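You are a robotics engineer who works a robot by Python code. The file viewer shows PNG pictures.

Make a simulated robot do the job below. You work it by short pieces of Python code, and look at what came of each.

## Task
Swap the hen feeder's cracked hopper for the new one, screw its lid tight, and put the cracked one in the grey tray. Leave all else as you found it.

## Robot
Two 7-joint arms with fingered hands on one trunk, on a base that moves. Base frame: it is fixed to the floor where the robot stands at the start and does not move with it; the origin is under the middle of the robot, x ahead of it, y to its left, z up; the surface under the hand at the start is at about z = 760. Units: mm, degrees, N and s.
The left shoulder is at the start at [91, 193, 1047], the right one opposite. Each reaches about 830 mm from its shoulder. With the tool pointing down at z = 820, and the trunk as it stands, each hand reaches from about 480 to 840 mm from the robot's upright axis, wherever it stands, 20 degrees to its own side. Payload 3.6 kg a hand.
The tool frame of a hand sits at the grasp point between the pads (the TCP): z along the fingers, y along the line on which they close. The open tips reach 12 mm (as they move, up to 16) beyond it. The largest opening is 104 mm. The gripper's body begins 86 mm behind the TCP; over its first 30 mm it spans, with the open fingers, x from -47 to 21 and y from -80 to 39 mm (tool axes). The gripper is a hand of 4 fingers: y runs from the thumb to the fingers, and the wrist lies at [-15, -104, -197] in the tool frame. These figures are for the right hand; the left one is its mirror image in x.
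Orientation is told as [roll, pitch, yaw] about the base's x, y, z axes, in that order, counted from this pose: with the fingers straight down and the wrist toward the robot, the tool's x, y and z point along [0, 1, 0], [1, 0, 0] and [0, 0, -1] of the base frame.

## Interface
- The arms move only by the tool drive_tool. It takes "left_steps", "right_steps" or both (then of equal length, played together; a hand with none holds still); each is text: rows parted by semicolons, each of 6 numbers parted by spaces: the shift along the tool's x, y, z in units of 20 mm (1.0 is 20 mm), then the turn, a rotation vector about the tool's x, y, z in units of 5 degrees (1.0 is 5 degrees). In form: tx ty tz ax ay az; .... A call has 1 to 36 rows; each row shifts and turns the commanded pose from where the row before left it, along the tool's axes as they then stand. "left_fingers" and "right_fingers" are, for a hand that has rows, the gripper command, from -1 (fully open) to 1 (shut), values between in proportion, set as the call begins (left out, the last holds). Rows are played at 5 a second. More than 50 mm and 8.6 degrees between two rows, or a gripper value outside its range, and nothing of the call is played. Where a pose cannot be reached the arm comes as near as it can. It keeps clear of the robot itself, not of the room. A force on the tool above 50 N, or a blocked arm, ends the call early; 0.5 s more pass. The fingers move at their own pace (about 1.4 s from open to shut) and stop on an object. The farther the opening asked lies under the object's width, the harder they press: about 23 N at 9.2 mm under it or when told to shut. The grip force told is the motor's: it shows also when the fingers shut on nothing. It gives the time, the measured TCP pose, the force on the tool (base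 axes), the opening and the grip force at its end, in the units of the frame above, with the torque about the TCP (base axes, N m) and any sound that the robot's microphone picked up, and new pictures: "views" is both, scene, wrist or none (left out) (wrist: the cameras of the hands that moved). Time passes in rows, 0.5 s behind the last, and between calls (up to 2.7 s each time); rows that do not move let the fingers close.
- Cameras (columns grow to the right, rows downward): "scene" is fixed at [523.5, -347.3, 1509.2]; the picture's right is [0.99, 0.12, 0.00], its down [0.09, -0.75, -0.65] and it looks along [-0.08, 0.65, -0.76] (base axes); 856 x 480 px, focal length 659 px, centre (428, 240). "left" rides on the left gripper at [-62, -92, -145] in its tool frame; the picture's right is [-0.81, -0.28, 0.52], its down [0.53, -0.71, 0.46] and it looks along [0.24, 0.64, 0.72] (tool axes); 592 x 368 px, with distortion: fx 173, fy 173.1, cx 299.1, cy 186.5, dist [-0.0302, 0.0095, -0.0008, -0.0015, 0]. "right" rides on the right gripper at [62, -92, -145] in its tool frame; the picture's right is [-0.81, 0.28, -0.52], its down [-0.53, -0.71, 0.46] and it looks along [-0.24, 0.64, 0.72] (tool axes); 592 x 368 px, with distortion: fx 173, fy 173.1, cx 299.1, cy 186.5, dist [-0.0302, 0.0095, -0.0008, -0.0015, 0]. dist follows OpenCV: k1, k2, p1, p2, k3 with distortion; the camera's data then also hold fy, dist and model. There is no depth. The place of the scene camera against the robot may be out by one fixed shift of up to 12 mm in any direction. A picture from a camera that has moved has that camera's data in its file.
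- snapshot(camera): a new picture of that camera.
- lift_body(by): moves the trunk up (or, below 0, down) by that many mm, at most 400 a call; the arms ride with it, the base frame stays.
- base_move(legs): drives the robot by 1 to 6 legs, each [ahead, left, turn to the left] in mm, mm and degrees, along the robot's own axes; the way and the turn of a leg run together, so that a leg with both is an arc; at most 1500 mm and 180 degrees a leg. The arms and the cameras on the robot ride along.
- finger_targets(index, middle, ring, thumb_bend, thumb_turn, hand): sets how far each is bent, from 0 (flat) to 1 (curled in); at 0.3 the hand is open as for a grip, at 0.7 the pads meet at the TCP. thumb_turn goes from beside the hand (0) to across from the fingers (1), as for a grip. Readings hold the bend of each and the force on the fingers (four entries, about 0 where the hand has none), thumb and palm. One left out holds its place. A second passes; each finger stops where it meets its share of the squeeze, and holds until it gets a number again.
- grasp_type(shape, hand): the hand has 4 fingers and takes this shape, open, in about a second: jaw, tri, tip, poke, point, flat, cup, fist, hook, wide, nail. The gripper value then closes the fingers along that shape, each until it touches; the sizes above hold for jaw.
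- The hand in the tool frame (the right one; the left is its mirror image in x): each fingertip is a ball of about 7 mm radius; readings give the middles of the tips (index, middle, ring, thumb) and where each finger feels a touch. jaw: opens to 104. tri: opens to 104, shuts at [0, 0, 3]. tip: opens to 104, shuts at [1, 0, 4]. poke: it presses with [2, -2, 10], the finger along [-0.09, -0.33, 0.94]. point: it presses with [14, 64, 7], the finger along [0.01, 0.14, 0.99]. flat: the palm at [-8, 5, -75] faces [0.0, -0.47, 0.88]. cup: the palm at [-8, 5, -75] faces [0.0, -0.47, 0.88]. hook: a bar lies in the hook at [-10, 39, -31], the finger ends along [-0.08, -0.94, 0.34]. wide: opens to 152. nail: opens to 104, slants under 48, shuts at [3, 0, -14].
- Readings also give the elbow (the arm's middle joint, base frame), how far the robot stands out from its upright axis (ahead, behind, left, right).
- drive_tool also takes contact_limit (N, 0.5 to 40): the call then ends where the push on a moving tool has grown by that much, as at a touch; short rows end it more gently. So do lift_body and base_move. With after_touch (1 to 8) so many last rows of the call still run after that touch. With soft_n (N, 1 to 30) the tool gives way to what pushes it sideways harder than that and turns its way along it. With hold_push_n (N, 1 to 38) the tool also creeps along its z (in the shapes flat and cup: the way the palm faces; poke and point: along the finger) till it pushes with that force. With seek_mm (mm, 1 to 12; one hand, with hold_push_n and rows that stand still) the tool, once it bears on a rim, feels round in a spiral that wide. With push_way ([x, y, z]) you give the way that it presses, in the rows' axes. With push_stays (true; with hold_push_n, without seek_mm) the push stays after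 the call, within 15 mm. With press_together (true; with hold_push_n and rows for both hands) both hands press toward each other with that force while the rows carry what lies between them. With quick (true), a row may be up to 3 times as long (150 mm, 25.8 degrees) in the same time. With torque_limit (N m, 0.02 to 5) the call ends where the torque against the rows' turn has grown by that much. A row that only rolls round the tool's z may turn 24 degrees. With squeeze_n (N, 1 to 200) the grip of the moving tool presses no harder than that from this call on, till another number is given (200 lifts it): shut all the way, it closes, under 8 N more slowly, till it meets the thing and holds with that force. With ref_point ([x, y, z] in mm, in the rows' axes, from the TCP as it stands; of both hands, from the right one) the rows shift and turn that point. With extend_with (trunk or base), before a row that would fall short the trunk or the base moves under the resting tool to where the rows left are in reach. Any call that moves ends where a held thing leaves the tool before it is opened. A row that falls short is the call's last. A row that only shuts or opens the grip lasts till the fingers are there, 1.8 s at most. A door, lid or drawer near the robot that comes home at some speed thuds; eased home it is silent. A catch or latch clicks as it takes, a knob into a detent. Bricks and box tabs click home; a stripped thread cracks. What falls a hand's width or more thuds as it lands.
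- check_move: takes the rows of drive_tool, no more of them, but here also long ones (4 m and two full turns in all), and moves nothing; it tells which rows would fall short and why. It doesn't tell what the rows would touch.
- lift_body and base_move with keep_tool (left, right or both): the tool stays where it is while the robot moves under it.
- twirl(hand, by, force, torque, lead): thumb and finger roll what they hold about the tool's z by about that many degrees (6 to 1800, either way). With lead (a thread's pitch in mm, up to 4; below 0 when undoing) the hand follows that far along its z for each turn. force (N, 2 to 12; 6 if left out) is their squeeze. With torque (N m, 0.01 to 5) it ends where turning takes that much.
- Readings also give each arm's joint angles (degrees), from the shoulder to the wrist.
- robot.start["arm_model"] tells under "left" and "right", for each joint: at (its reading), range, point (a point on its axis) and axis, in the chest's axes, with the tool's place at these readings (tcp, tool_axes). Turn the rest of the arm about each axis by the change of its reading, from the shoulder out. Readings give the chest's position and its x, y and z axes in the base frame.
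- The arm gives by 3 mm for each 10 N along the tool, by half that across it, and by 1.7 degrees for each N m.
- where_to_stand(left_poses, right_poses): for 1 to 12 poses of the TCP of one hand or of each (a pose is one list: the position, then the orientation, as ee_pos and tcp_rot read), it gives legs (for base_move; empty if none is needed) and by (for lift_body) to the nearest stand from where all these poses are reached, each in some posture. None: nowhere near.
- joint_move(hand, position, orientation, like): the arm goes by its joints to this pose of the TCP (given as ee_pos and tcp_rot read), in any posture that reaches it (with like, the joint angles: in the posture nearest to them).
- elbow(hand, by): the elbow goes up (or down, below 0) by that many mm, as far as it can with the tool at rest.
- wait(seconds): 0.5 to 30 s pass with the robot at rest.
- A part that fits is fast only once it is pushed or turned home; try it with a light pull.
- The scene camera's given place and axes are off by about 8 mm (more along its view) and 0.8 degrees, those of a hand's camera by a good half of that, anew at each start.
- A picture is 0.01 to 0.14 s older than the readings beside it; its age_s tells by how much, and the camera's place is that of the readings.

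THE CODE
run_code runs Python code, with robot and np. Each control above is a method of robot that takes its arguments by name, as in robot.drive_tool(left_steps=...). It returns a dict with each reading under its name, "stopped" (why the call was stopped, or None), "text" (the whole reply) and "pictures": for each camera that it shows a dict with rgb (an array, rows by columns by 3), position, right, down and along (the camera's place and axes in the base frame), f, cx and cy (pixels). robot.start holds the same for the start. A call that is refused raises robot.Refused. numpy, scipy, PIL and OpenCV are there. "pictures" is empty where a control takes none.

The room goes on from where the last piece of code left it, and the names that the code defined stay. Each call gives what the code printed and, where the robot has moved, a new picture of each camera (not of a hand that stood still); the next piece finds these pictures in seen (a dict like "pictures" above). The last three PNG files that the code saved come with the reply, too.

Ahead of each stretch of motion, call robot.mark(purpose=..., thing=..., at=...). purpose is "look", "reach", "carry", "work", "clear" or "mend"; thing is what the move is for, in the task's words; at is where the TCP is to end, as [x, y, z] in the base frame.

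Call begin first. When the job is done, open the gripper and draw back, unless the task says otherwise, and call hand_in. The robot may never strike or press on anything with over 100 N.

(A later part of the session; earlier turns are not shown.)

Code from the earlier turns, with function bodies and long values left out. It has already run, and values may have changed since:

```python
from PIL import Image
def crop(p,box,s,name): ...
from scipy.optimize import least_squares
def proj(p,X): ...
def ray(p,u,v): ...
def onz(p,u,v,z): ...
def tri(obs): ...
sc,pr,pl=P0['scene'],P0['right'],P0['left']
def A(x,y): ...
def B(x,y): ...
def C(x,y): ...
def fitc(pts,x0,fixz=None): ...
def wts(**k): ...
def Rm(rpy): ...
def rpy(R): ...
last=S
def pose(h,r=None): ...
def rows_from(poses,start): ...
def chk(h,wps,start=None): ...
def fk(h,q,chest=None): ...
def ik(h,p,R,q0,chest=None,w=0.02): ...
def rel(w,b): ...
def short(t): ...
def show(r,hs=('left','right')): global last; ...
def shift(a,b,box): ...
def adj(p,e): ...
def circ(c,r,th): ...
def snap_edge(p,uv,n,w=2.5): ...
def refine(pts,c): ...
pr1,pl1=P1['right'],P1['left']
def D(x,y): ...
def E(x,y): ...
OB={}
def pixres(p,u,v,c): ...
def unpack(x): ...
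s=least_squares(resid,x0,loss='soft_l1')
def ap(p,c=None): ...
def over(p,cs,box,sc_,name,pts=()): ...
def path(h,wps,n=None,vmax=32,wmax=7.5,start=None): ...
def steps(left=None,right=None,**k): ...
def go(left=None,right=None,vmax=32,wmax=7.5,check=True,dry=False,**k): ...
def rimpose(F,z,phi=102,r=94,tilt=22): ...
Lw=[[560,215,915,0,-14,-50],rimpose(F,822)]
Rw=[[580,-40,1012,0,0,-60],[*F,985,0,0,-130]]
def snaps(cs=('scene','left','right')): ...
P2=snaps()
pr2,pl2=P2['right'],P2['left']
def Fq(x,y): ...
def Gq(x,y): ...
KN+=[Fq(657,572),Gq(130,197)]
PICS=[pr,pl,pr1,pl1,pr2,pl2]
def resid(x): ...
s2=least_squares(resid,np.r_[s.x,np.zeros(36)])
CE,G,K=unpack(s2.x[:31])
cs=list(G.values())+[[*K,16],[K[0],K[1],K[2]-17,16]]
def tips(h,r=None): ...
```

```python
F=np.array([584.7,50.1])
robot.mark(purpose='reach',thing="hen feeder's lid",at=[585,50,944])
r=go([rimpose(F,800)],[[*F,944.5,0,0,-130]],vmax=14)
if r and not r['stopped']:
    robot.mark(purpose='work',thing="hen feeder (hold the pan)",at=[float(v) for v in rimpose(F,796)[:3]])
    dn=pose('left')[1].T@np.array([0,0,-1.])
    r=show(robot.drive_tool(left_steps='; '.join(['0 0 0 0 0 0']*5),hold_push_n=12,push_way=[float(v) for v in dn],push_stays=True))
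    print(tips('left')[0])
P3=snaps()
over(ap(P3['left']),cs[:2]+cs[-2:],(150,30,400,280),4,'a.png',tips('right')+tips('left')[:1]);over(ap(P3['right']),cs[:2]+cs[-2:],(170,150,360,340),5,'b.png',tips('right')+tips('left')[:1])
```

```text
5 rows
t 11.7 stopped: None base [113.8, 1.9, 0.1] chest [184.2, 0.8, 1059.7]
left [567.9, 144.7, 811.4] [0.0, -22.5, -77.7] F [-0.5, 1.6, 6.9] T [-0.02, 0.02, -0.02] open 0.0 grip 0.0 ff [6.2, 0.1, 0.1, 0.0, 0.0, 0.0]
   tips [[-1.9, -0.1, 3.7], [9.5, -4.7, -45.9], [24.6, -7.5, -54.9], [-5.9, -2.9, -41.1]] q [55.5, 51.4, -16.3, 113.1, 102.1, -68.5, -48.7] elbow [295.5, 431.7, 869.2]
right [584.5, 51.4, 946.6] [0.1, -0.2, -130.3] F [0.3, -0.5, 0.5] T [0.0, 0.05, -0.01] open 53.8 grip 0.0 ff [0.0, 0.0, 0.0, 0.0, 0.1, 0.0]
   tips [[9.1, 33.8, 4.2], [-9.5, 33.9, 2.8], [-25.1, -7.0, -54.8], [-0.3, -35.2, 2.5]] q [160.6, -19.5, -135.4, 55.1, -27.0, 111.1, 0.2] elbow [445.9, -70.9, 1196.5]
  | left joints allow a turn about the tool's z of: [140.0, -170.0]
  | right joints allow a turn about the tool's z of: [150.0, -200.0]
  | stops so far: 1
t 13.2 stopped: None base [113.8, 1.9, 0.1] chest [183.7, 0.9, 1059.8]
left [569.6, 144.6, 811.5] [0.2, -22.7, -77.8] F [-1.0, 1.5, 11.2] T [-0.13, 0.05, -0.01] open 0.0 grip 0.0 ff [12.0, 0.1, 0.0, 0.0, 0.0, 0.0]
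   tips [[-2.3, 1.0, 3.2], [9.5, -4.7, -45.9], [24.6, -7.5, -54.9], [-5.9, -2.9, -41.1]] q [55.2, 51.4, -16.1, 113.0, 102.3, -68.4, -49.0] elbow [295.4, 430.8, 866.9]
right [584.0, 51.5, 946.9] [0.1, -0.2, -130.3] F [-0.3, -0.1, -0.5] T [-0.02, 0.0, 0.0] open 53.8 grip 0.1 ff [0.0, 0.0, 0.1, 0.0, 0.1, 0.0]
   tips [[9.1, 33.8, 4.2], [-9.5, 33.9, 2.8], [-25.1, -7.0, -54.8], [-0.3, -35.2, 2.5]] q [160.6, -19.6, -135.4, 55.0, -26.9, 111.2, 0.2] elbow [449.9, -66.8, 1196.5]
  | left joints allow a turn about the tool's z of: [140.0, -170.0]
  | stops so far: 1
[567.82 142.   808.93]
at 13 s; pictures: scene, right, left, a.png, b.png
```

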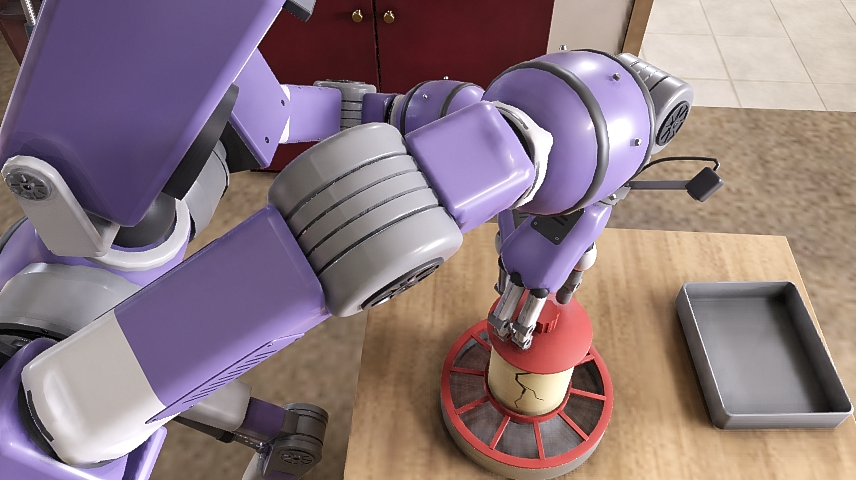

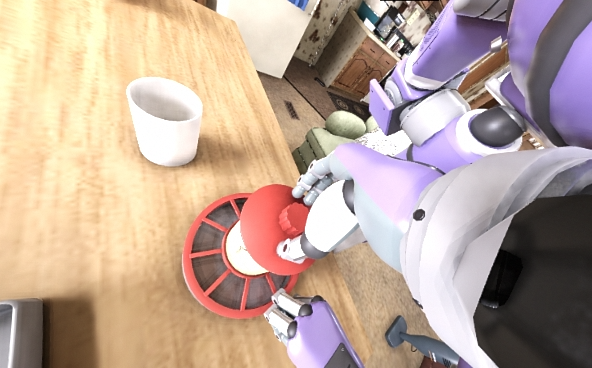

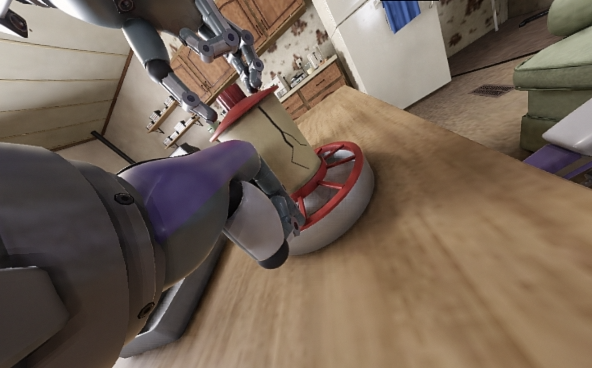

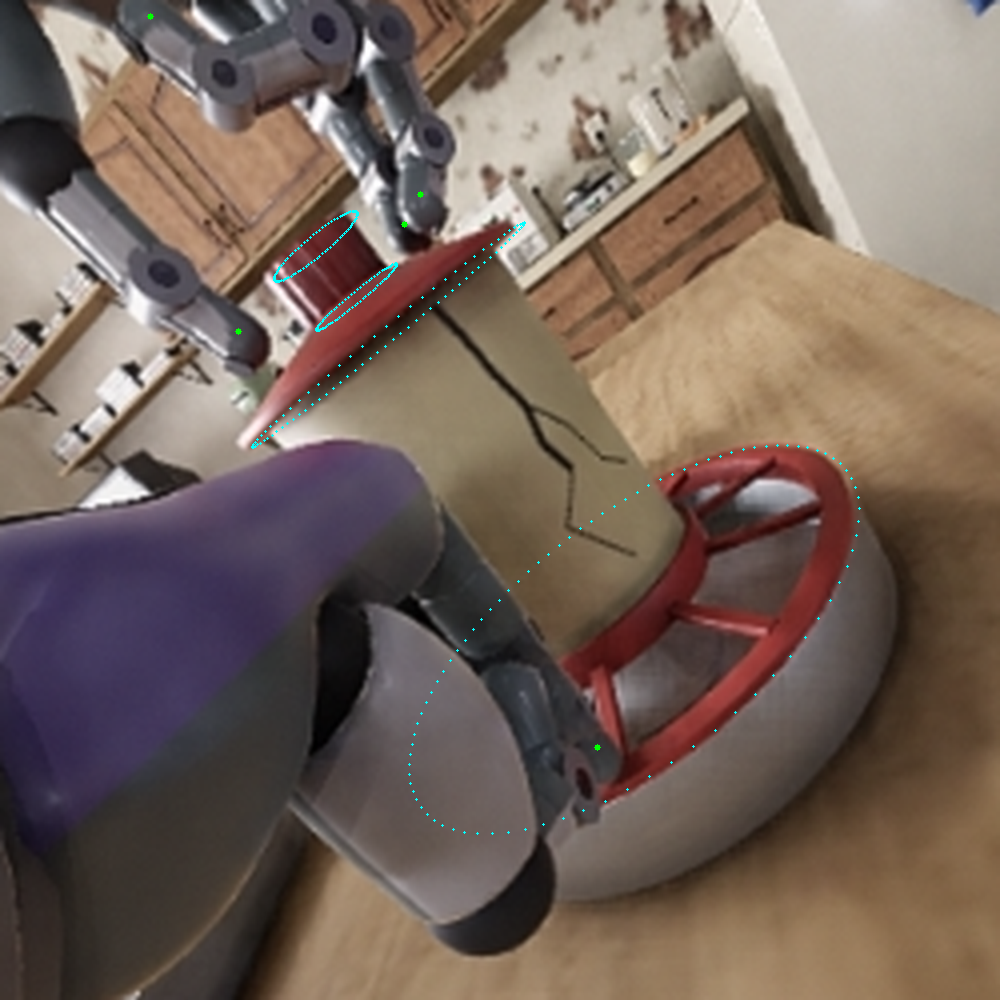

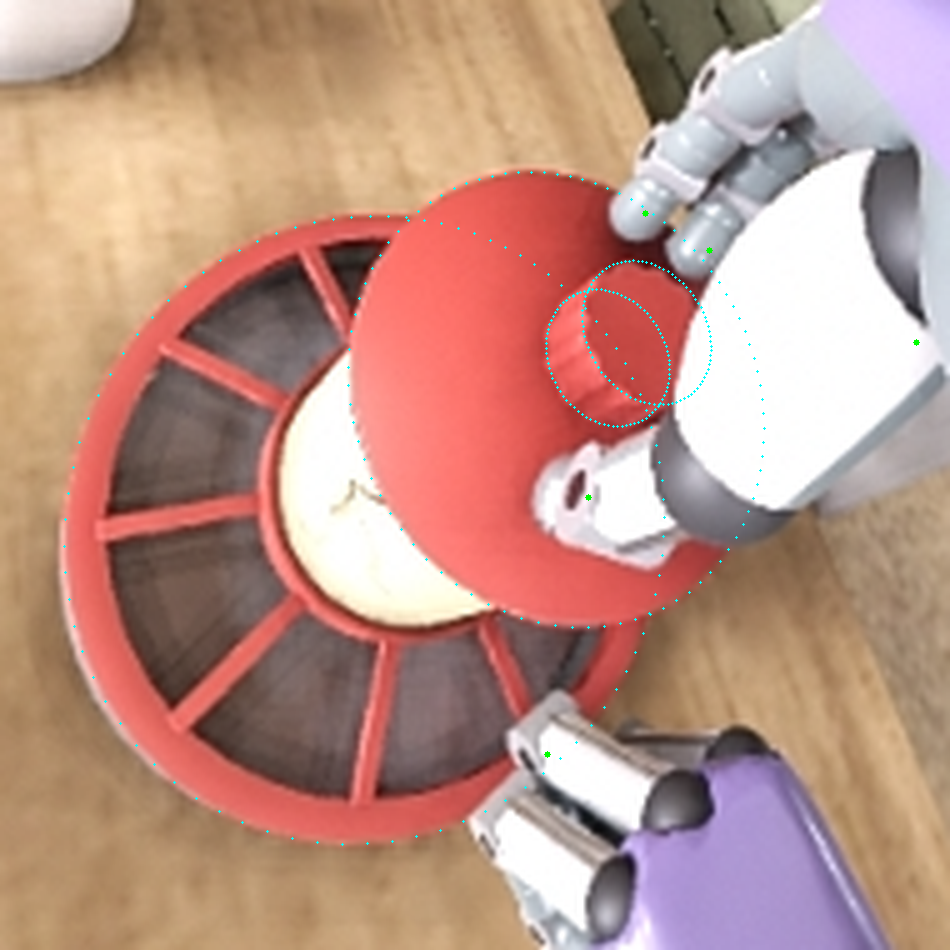

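```python
robot.mark(purpose='reach',thing="hen feeder's lid",at=[585,50,946])
p,R=pose('right')
d=R.T@(np.array([*F,946.0])-p)/20
r=show(robot.drive_tool(right_steps='%.3f %.3f %.3f 0 0 0; '%tuple(d)+'; '.join(['0 0 0 0 0 0']*4),right_fingers=1))
print([ (k,v) for k,v in r.items() if 'touch' in k])
def circ3(t):
    a=np.array(t)[[0,1,3],:2];A_=2*(a[1:]-a[0]);b=(a[1:]**2).sum(1)-(a[0]**2).sum();c=np.linalg.solve(A_,b);return c,np.linalg.norm(a[0]-c)
print(circ3(r['right_fingertips']))
P4=snaps()
over(ap(P4['left']),cs[:2]+cs[-2:],(150,30,400,280),4,'a.png',tips('right')+tips('left')[:1]);over(ap(P4['right']),cs[:2]+cs[-2:],(170,150,360,340),5,'b.png',tips('right')+tips('left')[:1])
```

```text
t 14.7 stopped: None base [113.8, 1.9, 0.1] chest [183.2, 0.0, 1058.7]
left [569.7, 144.5, 811.6] [0.2, -22.7, -77.8] F [0.3, 2.5, 10.8] T [-0.07, 0.02, 0.01] open 0.0 grip 0.0 ff [11.2, 0.0, 0.1, 0.0, 0.1, 0.0]
   tips [[-2.3, 1.0, 3.2], [9.5, -4.7, -45.9], [24.6, -7.5, -54.9], [-5.9, -2.9, -41.1]] q [55.2, 51.4, -16.1, 112.9, 102.2, -68.3, -49.1] elbow [294.4, 431.2, 865.4]
right [583.7, 48.2, 947.8] [0.0, 0.0, -130.3] F [-3.3, -2.6, 2.9] T [-0.11, 0.14, 0.01] open 21.2 grip 0.1 ff [0.5, 5.9, 0.1, 0.1, 1.0, 0.0]
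   tips [[9.1, 16.6, 4.9], [-9.8, 19.4, 5.5], [-25.1, -7.0, -54.8], [-0.4, -25.0, 4.2]] q [160.1, -18.2, -133.4, 56.0, -28.8, 111.2, 1.4] elbow [452.8, -77.3, 1195.9]
  | right joints allow a turn about the tool's z of: [150.0, -200.0]
  | stops so far: 1
[('left_touch', [[-4.9, 5.0, 11.2], None, None, None]), ('right_touch', [[6.3, 10.3, 4.8], [-5.2, 17.6, 12.6], None, [-1.3, -19.8, 3.7]])]
(array([-3.38, -2.44]), np.float64(22.76027586045118))
at 15 s; pictures: scene, right, a.png, b.png
```

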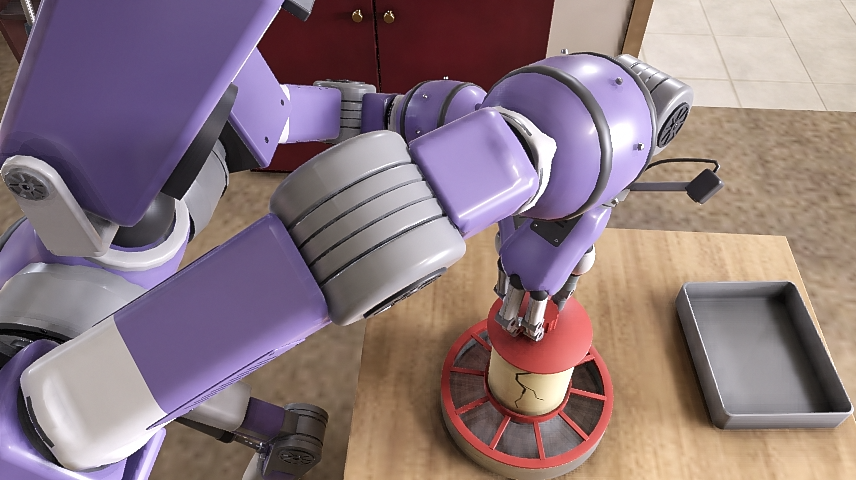

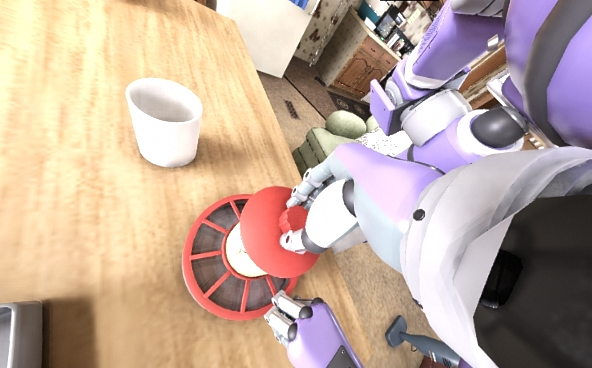

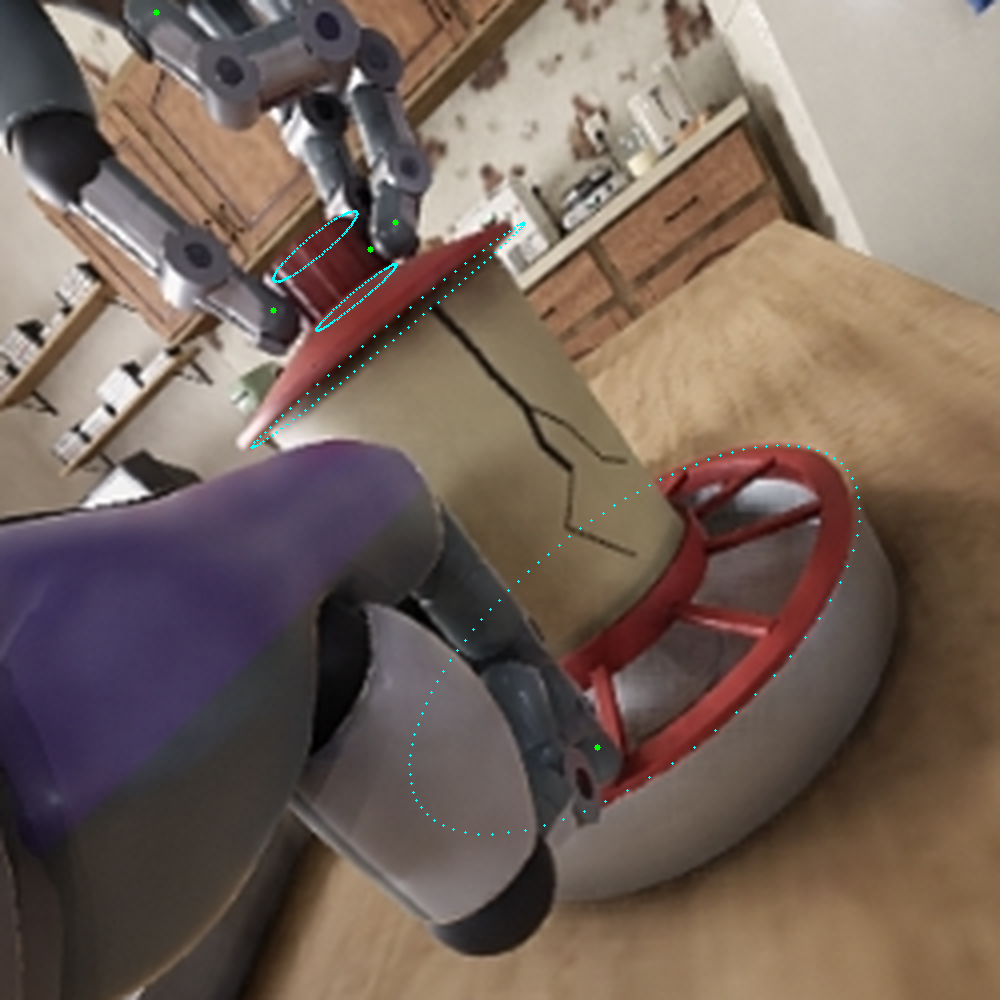

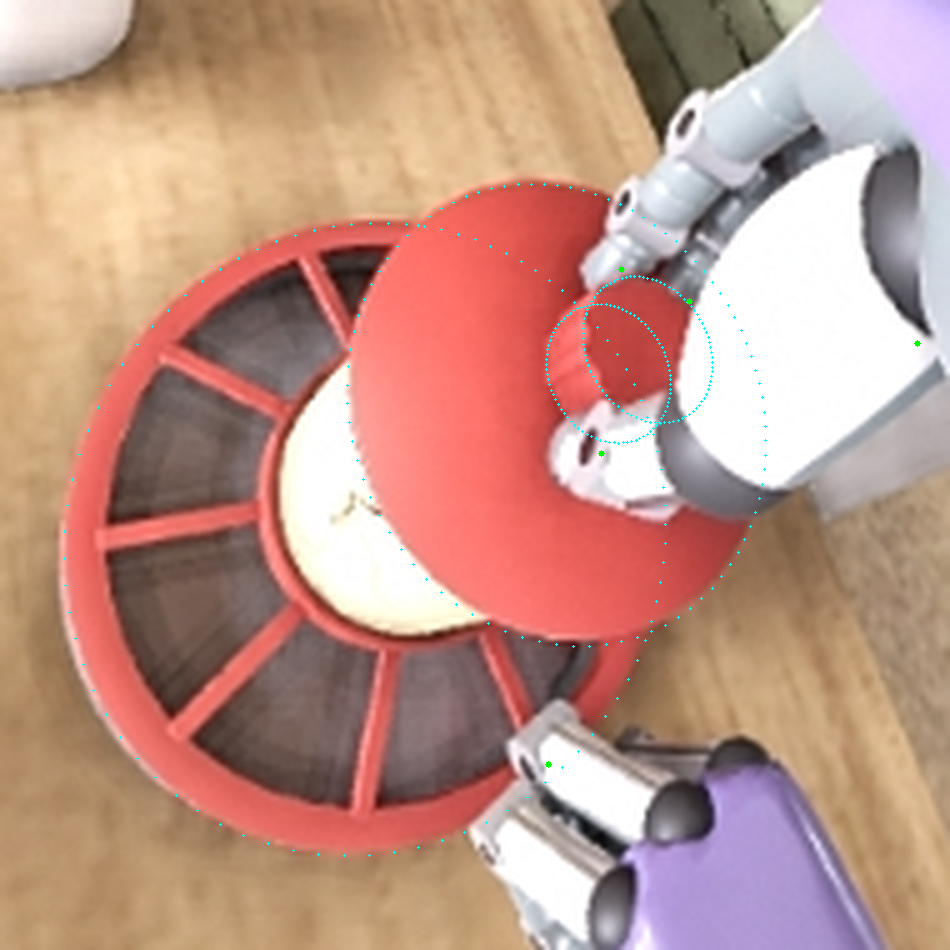

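```python
def cstr(v): return ' '.join('%.4f'%x for x in v)
Z='0 0 0 0 0 0'
def tool(h): 
    r=last;print(h,'touch',r.get(h+'_touch'))
d=np.array([0,-3.0,-3.0])/20
r=show(robot.drive_tool(right_steps=cstr([*d,0,0,0])+'; '+'; '.join([Z]*3),right_fingers=1));tool('right');tool('left')
print(circ3(r['right_fingertips']))
```

```text
t 16.0 stopped: None base [113.9, 1.9, 0.1] chest [184.1, -0.4, 1060.9]
left [569.0, 144.5, 811.6] [0.2, -22.7, -77.8] F [-0.8, 1.3, 12.8] T [-0.08, 0.04, -0.01] open 0.0 grip 0.1 ff [12.7, 0.1, 0.0, 0.0, 0.1, 0.0]
   tips [[-2.4, 0.0, 3.1], [9.5, -4.7, -45.9], [24.6, -7.5, -54.9], [-5.9, -2.9, -41.1]] q [55.2, 51.3, -16.1, 112.9, 102.3, -68.3, -49.1] elbow [294.4, 431.2, 865.4]
right [586.6, 49.9, 947.6] [0.2, 0.3, -130.3] F [2.1, -3.8, -0.3] T [-0.06, 0.0, 0.08] open 17.9 grip 23.4 ff [10.4, 13.0, 0.0, 0.1, 21.0, 0.0]
   tips [[9.3, 14.8, 4.2], [-9.4, 17.8, 5.2], [-25.0, -6.8, -60.6], [0.6, -20.5, 2.8]] q [159.6, -18.7, -133.5, 54.3, -29.1, 111.9, 1.0] elbow [450.5, -72.5, 1196.7]
  | right joints allow a turn about the tool's z of: [150.0, -200.0]
  | stops so far: 1
right touch [[7.3, 10.3, 3.7], [-8.2, 13.5, 6.4], None, [-1.3, -15.6, 3.1]]
left touch [[-4.8, 3.2, 10.9], None, None, None]
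(array([-2.82, -0.94]), np.float64(19.859643067265917))
at 16 s; pictures: scene, right
```

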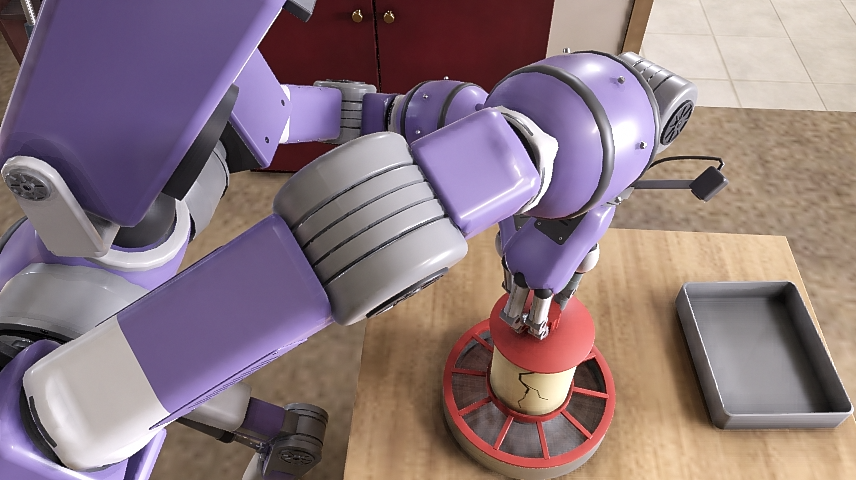

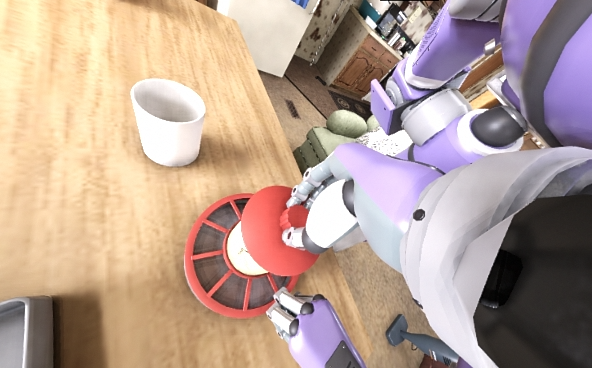

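```python
def redness(p):
    im=p['rgb'].astype(float);return im
def autofit(p,c,arcs,free=(0,1),w=3,it=3,gmin=12,ret=False):
    c=np.array(c,float);free=list(free)
    th=np.radians(np.concatenate([np.arange(a,b,4.) for a,b in arcs]))
    for k in range(it):
        uv=proj(p,circ(c,c[3],th));t=proj(p,circ(c,c[3],th+.01))-uv;t/=np.linalg.norm(t,axis=1)[:,None]
        n=np.stack([-t[:,1],t[:,0]],1);E_=[snap_edge(p,a,b,w if k==0 else 1.25) for a,b in zip(uv,n)]
        e=np.array([a for a,g in E_]);H,W=p['rgb'].shape[:2]
        m=np.array([g>gmin for a,g in E_])&(uv[:,0]>2)&(uv[:,0]<W-3)&(uv[:,1]>2)&(uv[:,1]<H-3)
        def f(x):
            cc=c.copy();cc[free]=x;return ((proj(p,circ(cc,cc[3],th))-e)*n).sum(1)[m]
        s=least_squares(f,c[free],loss='cauchy',f_scale=.4);c[free]=s.x
    return c,round(float(np.median(abs(s.fun))),2),int(m.sum())
def feeder(P,lidz=None):
    p=ap(P['scene'],'scene')
    print(' scene pan',autofit(p,[*F,G['pan'][2],G['pan'][3]],[(-215,25)],w=4))
P5=snaps()
for P in(P3,P5):
    feeder(P)
    print(' scene lid',autofit(ap(P['scene']),[*F,*G['lid'][2:]],[(-160,40)],w=4))
    print(' right lid',autofit(ap(P['right']),[*F,*G['lid'][2:]],[(-100,100)],w=4))
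    print(' right pan',autofit(ap(P['right']),[*F,*G['pan'][2:]],[(-75,85)],w=4))
c=autofit(ap(P5['right']),[*F,*G['lid'][2:]],[(-100,100)],w=4)[0]
p,R=pose('right');print('lid in tool',R.T@(np.r_[c[:2],944]-p))
over(ap(P5['right']),[c],(170,150,360,340),5,'b.png',tips('right')+tips('left')[:1]);over(ap(P5['left']),[c],(170,30,340,170),6,'a.png',tips('right'))
```

```text
scene pan (array([585.01,  50.38, 797.33, 100.47]), 0.2, 60)
 scene lid (array([584.28,  49.83, 919.51,  54.56]), 0.18, 50)
 right lid (array([584.54,  49.96, 919.51,  54.56]), 0.15, 50)
 right pan (array([585.45,  49.84, 797.33, 100.47]), 0.31, 40)
 scene pan (array([587.49,  51.15, 797.33, 100.47]), 0.19, 60)
 scene lid (array([586.68,  50.64, 919.51,  54.56]), 0.23, 50)
 right lid (array([586.53,  49.39, 919.51,  54.56]), 0.11, 50)
 right pan (array([587.74,  49.11, 797.33, 100.47]), 0.24, 40)
lid in tool [0.26 0.45 3.6 ]
at 16 s; pictures: b.png, a.png
```

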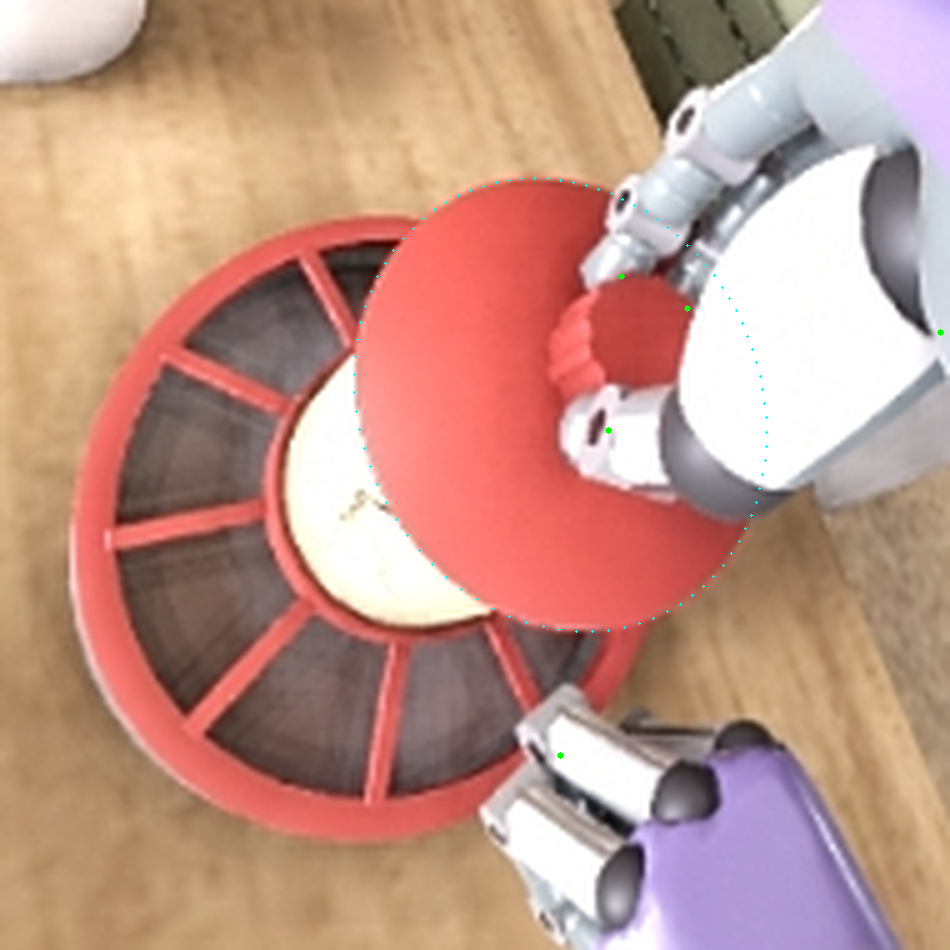

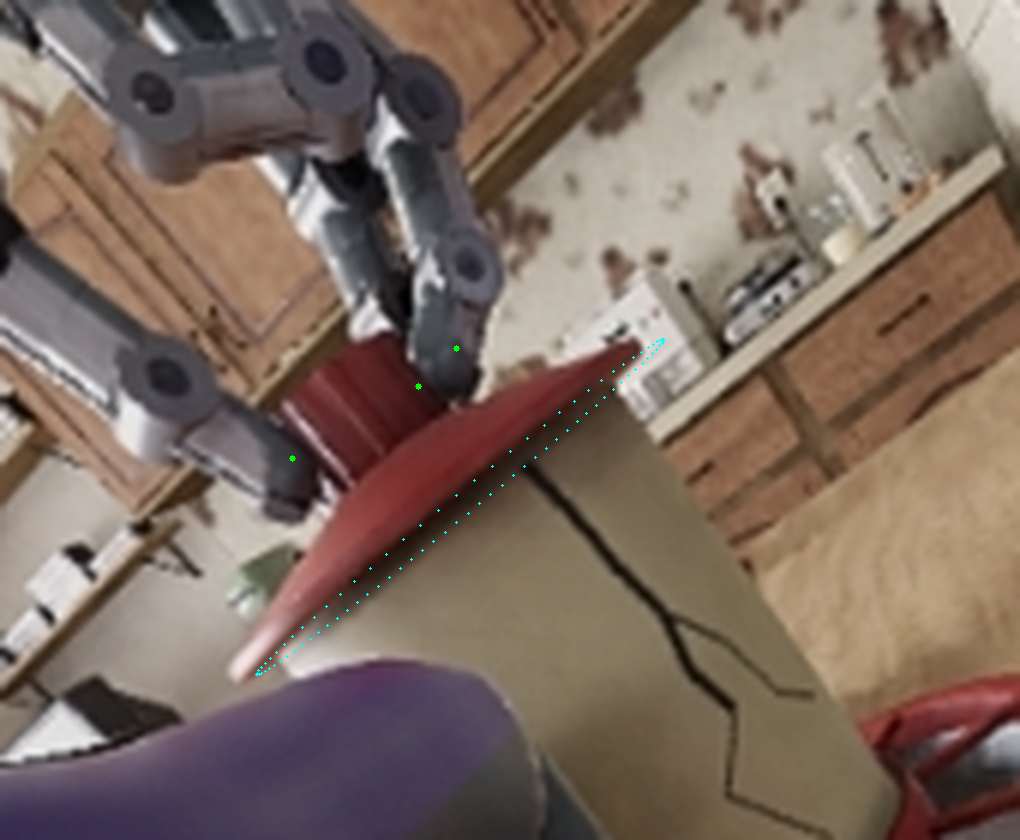

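```python
def turn_rows(deg,rise=0,wmax=14,n=None,shift=(0,0,0)):
    m=n or int(np.ceil(abs(deg)/wmax))+1
    v=np.ones(m);v[[0,-1]]=.5;v/=v.sum()
    rows=[cstr([0,0,-rise*x/20,0,0,-deg*x/5]) for x in v]
    if np.any(shift):
        a=[float(t) for t in rows[0].split()];a[:3]=np.array(a[:3])+pose('right')[1].T@np.array(shift,float)/20;rows[0]=cstr(a)
    return '; '.join(rows)
robot.mark(purpose='work',thing="hen feeder's lid (unscrew)",at=[586,50,948])
r=show(robot.drive_tool(right_steps=turn_rows(40,0.4,wmax=8),ref_point=[-0.8,-0.8,0],torque_limit=1.2));tool('right')
P6=snaps();feeder(P6)
def side(ps,box,s_,name):
    im=np.concatenate([p['rgb'][box[1]:box[3],box[0]:box[2]] for p in ps],1);im=Image.fromarray(im)
    im.resize((int(im.width*s_),int(im.height*s_)),Image.LANCZOS).save(name)
side([P5['scene'],P6['scene']],(430,260,630,480),3,'a.png');side([P5['left'],P6['left']],(190,60,390,260),3,'b.png')
```

```text
t 17.6 stopped: None base [113.9, 1.9, 0.1] chest [184.8, -0.3, 1059.3]
left [569.1, 145.2, 811.8] [-0.1, -22.8, -77.8] F [-1.9, 0.2, 10.7] T [-0.1, 0.04, -0.03] open 0.0 grip 0.2 ff [10.8, 0.1, 0.1, 0.0, 0.0, 0.0]
   tips [[-1.6, 0.4, 2.6], [9.5, -4.7, -45.9], [24.6, -7.5, -54.9], [-5.9, -2.9, -41.1]] q [55.5, 51.5, -16.0, 113.3, 102.4, -68.5, -48.5] elbow [295.3, 432.1, 867.7]
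right [588.9, 49.7, 948.9] [0.4, -0.2, -90.8] F [4.6, -3.4, -0.5] T [-0.16, -0.02, -0.03] open 16.6 grip 23.4 ff [10.5, 20.2, 0.0, 0.1, 22.1, 0.0]
   tips [[9.3, 14.8, 4.2], [-8.9, 17.9, 4.7], [-24.5, -4.2, -65.6], [-2.9, -20.8, 1.9]] q [155.9, -10.3, -110.6, 72.2, -63.8, 113.0, -17.6] elbow [466.3, -111.7, 1189.4]
  | right joints allow a turn about the tool's z of: [190.0, -160.0]
  | stops so far: 1
right touch [[5.8, 11.2, 3.2], [-8.1, 13.4, 6.7], None, [-4.3, -16.6, 2.0]]
 scene pan (array([586.93,  50.7 , 797.33, 100.47]), 0.24, 52)
at 18 s; pictures: scene, right, a.png, b.png
```

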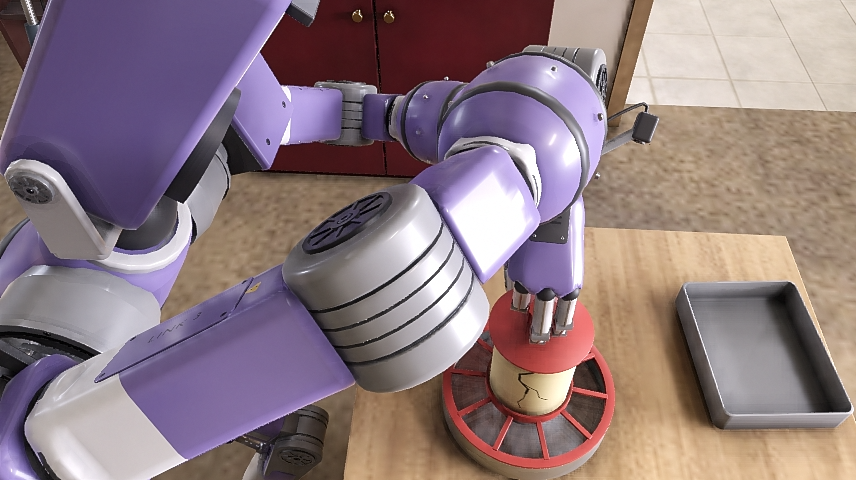

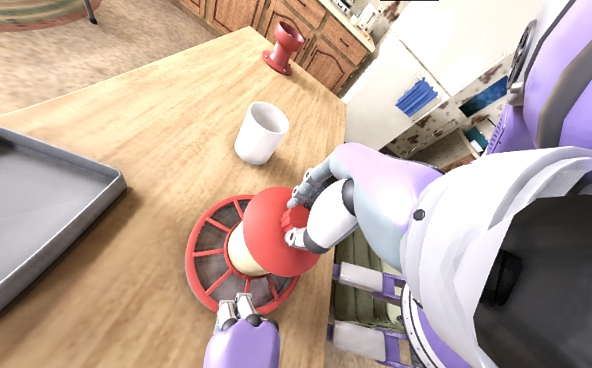

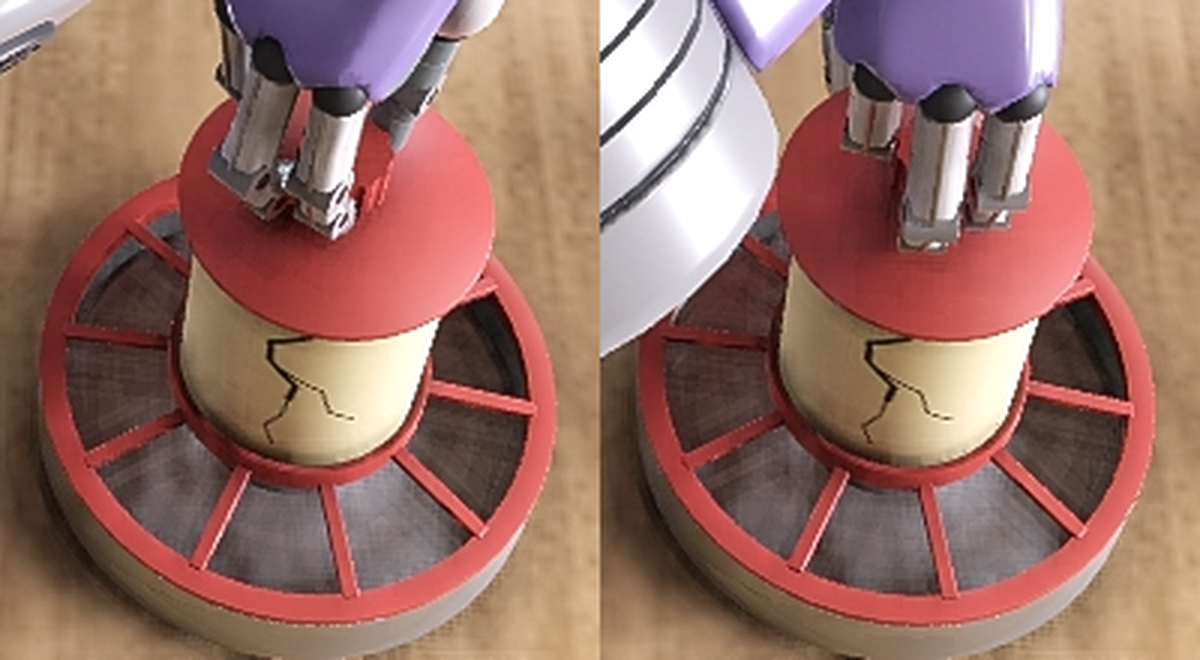

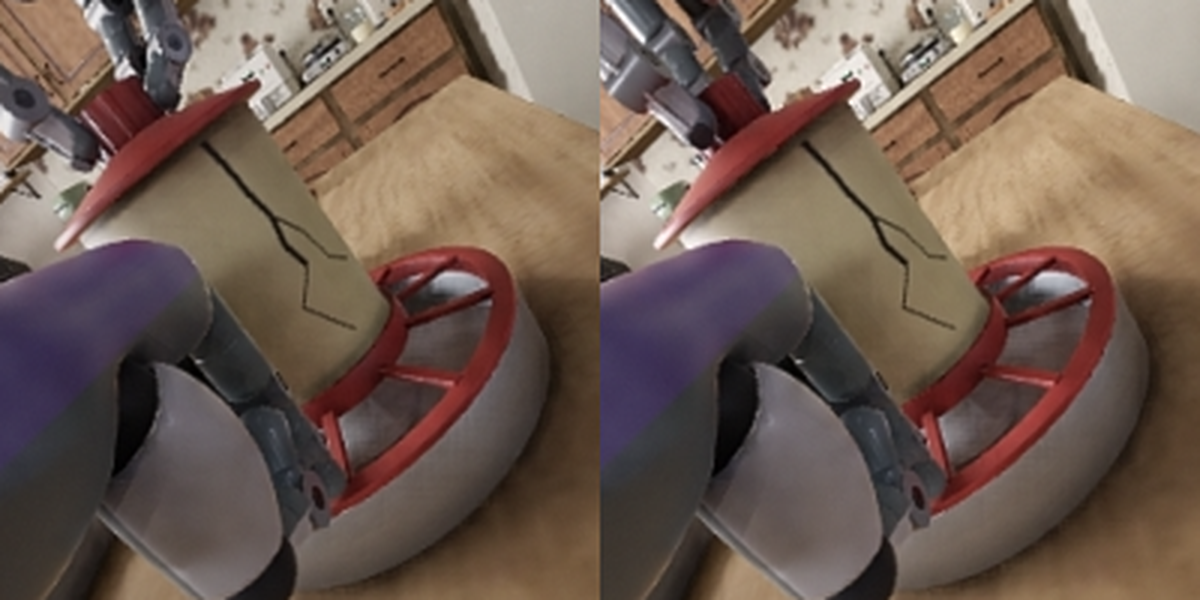

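```python
def lid_in_tool(P,r=None,free=(0,1),z=None):
    p,R=pose('right',r);yaw=(r or last)['right_tcp_rot'][2]
    c,e,n=autofit(ap(P['right']),[*p[:2],z or p[2]-26.5,G['lid'][3]],[(yaw+30,yaw+230)],w=4,free=free)
    return c,R.T@(c[:3]-p),e
print(lid_in_tool(P6),lid_in_tool(P6,free=(0,1,2)))
r=show(robot.drive_tool(right_steps=turn_rows(150,1.5,wmax=13),ref_point=[-1.5,-0.5,0],torque_limit=1.0));tool('right')
P7=snaps();feeder(P7);print(lid_in_tool(P7))
side([P6['scene'],P7['scene']],(430,260,630,480),3,'a.png');side([P6['left'],P7['left']],(190,60,390,260),3,'b.png')
```

```text
(array([586.98,  50.87, 922.4 ,  54.56]), array([-2.12, -1.24, 26.48]), 0.57) (array([586.69,  49.41, 917.83,  54.56]), array([-2.43,  0.21, 31.05]), 0.12)
t 20.7 stopped: None base [113.8, 1.9, 0.1] chest [184.1, -0.6, 1060.1]
left [567.8, 145.2, 813.2] [0.2, -22.8, -77.8] F [-0.4, 2.8, 13.3] T [-0.07, 0.04, -0.06] open 0.0 grip 0.1 ff [13.0, 0.0, 0.1, 0.0, 0.0, 0.0]
   tips [[-3.0, 2.4, 2.5], [9.5, -4.7, -45.9], [24.6, -7.5, -54.9], [-5.9, -2.9, -41.1]] q [55.4, 51.5, -16.0, 113.2, 102.3, -68.4, -48.7] elbow [295.3, 432.1, 867.7]
right [585.6, 53.9, 949.4] [-0.1, -0.5, 59.6] F [-0.9, -1.5, -2.0] T [-0.03, 0.01, -0.06] open 17.2 grip 18.3 ff [8.1, 8.9, 0.1, 0.0, 16.9, 0.1]
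   tips [[8.5, 13.8, 3.3], [-9.5, 16.0, 4.7], [-24.5, -4.2, -65.6], [0.6, -21.6, 2.6]] q [140.4, 30.5, -88.9, 111.6, -90.5, 58.9, -153.8] elbow [475.4, -327.3, 1120.6]
  | right joints allow a turn about the tool's z of: [340.0, -10.0]
  | stops so far: 1
right touch [[7.2, 10.0, 3.7], [-7.6, 11.1, 5.0], None, [-1.5, -16.8, 2.9]]
 scene pan (array([585.45,  51.8 , 797.33, 100.47]), 0.22, 27)
(array([583.87,  51.92, 922.9 ,  54.56]), array([ 0.54, -2.81, 26.48]), 0.46)
at 21 s; pictures: scene, right, a.png, b.png
```

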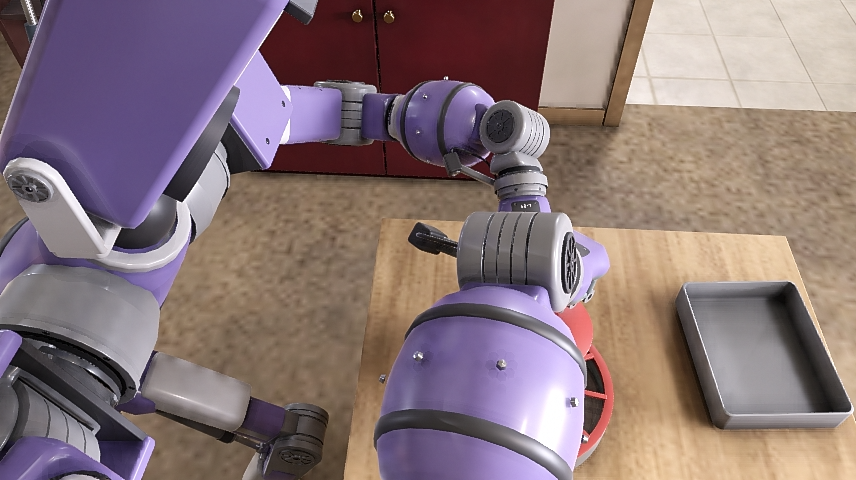

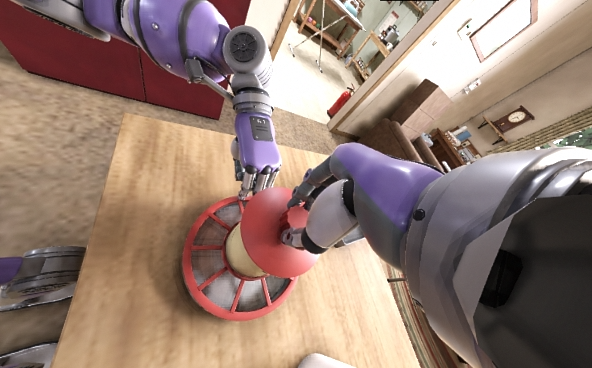

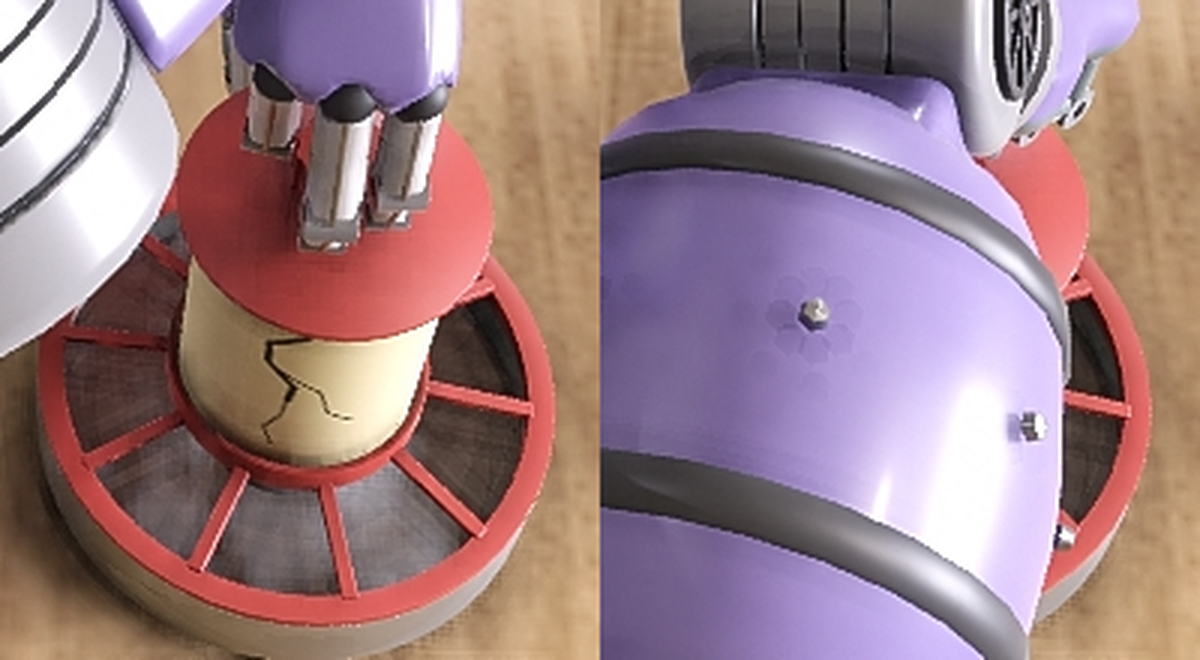

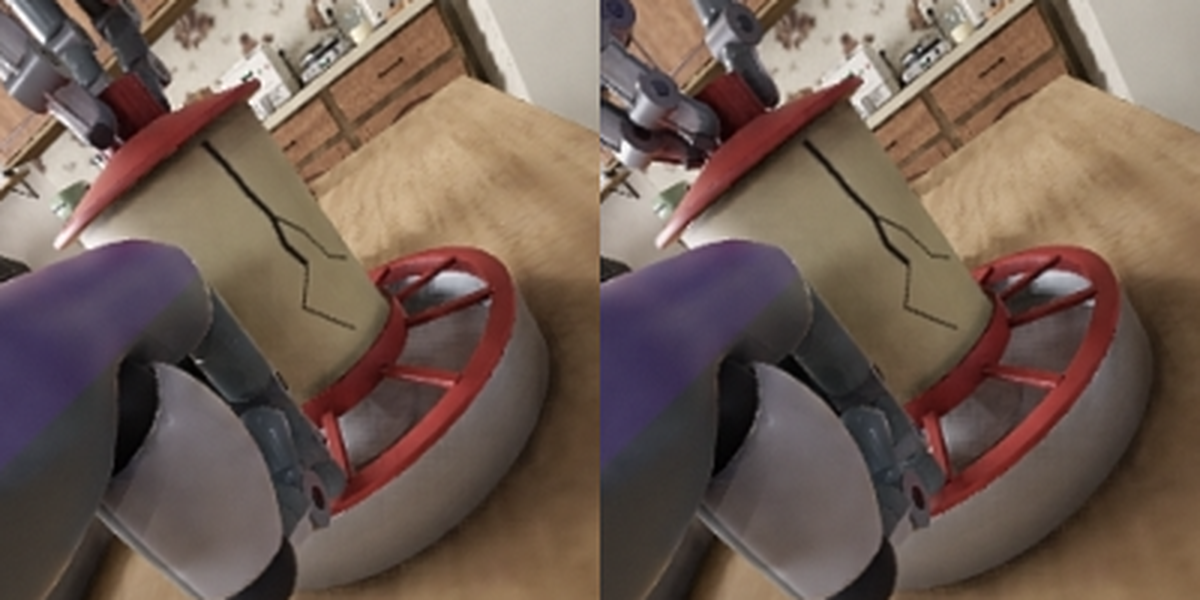

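```python
robot.mark(purpose='work',thing="hen feeder's lid (unscrew)",at=[586,50,950])
r=show(robot.drive_tool(right_steps=Z+'; '+Z+'; '+turn_rows(-180,0.5,wmax=17),ref_point=[-1,-1.8,0],right_fingers=0.0),['right']);tool('right')
P8=snaps();feeder(P8);print(lid_in_tool(P8,z=920.5))
```

```text
t 25.4 stopped: None base [113.9, 1.9, 0.1] chest [184.5, 0.4, 1056.8]
right [583.3, 49.1, 949.8] [0.1, 0.2, -120.5] F [0.0, 0.4, 0.6] T [0.0, 0.03, 0.01] open 50.9 grip 0.0 ff [0.1, 0.0, 0.0, 0.0, 0.0, 0.0]
   tips [[9.3, 32.1, 4.0], [-9.1, 32.8, 4.5], [-24.4, -7.7, -55.5], [-0.3, -33.9, 3.3]] q [155.8, -13.9, -118.9, 58.9, -45.0, 115.5, 0.9] elbow [465.6, -92.2, 1183.5]
  | right joints allow a turn about the tool's z of: [160.0, -190.0]
  | stops so far: 1
right touch None
 scene pan (array([585.34,  51.73, 797.33, 100.47]), 0.2, 60)
(array([583.24,  51.  , 920.5 ,  54.56]), array([-1.07, -1.51, 29.3 ]), 0.25)
at 25 s; pictures: scene, right
```

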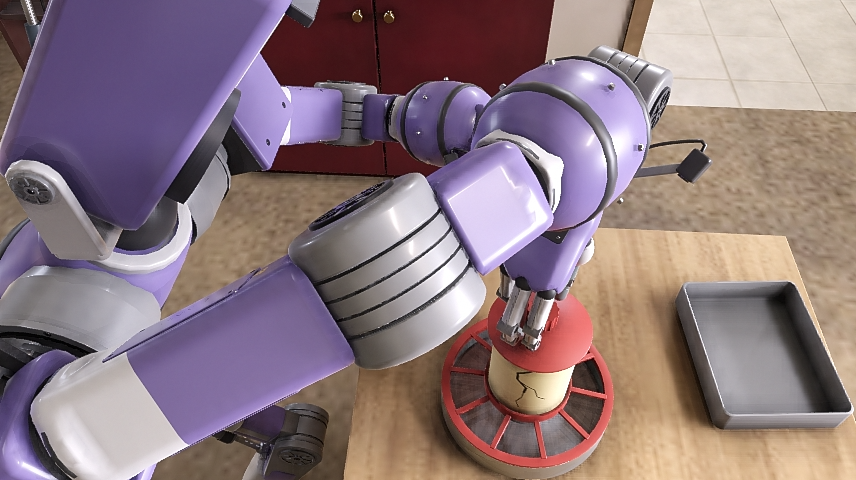

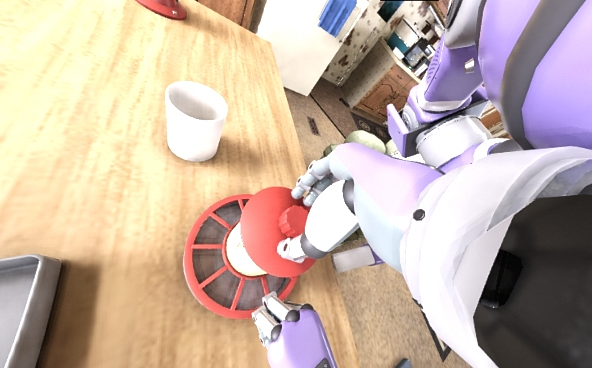

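```python
d=pose('right')[1].T@np.array([1.0,0.7,-0.3])/20
r=show(robot.drive_tool(right_steps=cstr([*d,0,0,0])+'; '+Z,right_fingers=1),['right']);tool('right')
if r['right_grip_force']<10:
    r=show(robot.drive_tool(right_steps=Z,right_fingers=1),['right']);tool('right')
print(circ3(r['right_fingertips']))
r=show(robot.drive_tool(right_steps=turn_rows(180,2.0,wmax=14),ref_point=[-1,-1,0],torque_limit=1.0));tool('right')
P9=snaps();feeder(P9);print(lid_in_tool(P9,free=(0,1,2)))
side([P7['left'],P9['left']],(190,60,320,160),5,'b.png')
```

```text
t 26.2 stopped: None base [113.9, 1.9, 0.1] chest [184.6, 0.2, 1056.8]
right [586.2, 49.9, 949.0] [0.2, 0.3, -120.4] F [-0.4, 1.0, 0.3] T [0.01, -0.02, 0.0] open 31.0 grip 0.0 ff [0.0, 0.0, 0.1, 0.0, 0.0, 0.0]
   tips [[9.0, 20.7, 3.9], [-9.2, 22.9, 4.1], [-24.4, -7.7, -55.5], [-0.2, -26.5, 3.8]] q [155.7, -14.1, -118.9, 58.5, -45.2, 115.6, 0.6] elbow [465.5, -94.3, 1183.8]
  | right joints allow a turn about the tool's z of: [160.0, -190.0]
  | stops so far: 1
right touch None
t 26.9 stopped: None base [113.9, 1.9, 0.1] chest [184.9, 0.2, 1056.8]
right [586.7, 49.8, 948.6] [0.2, 0.2, -120.4] F [1.5, -1.0, 1.0] T [-0.02, 0.04, 0.02] open 19.8 grip 22.6 ff [9.9, 10.6, 0.0, 0.1, 19.6, 0.0]
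   tips [[9.2, 13.6, 4.0], [-10.1, 17.4, 3.8], [-24.9, -6.6, -58.1], [1.0, -20.8, 2.5]] q [155.6, -14.0, -118.9, 58.5, -45.2, 115.6, 0.6] elbow [465.5, -94.3, 1183.8]
  | right joints allow a turn about the tool's z of: [160.0, -190.0]
  | stops so far: 1
right touch [[6.6, 10.1, 3.2], [-9.2, 12.5, 3.8], None, [-1.4, -15.9, 2.9]]
(array([-3.79, -1.48]), np.float64(19.905616103715477))
t 30.3 stopped: None base [113.8, 1.9, 0.1] chest [183.3, 0.1, 1059.2]
left [567.8, 144.2, 813.1] [0.0, -22.7, -77.8] F [-1.4, -0.6, 10.9] T [0.0, 0.11, 0.01] open 0.0 grip 0.1 ff [11.3, 0.1, 0.1, 0.0, 0.0, 0.0]
   tips [[-3.5, -5.8, 0.2], [9.5, -4.7, -45.9], [24.6, -7.5, -54.9], [-5.9, -2.9, -41.1]] q [55.4, 51.4, -16.2, 113.1, 102.2, -68.5, -48.7] elbow [295.3, 430.6, 868.2]
right [583.4, 53.7, 949.9] [-0.3, -0.2, 60.1] F [-2.9, 1.7, -1.2] T [0.03, 0.0, -0.06] open 16.6 grip 22.6 ff [10.5, 12.8, 0.0, 0.0, 23.1, 0.1]
   tips [[9.2, 13.6, 4.0], [-9.6, 16.0, 4.9], [-24.7, -4.0, -64.9], [-0.1, -21.2, 3.3]] q [140.0, 30.4, -88.2, 111.5, -90.2, 59.7, -154.7] elbow [475.1, -325.4, 1119.2]
  | right joints allow a turn about the tool's z of: [340.0, -10.0]
  | stops so far: 1
right touch [[6.9, 10.2, 3.9], [-8.8, 12.4, 4.9], None, [-1.9, -15.6, 3.0]]
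 scene pan (array([585.73,  51.03, 797.33, 100.47]), 0.17, 27)
(array([586.07,  50.15, 920.68,  54.56]), array([-3.93, -1.85, 29.23]), 0.23)
at 30 s; pictures: scene, right, b.png
```

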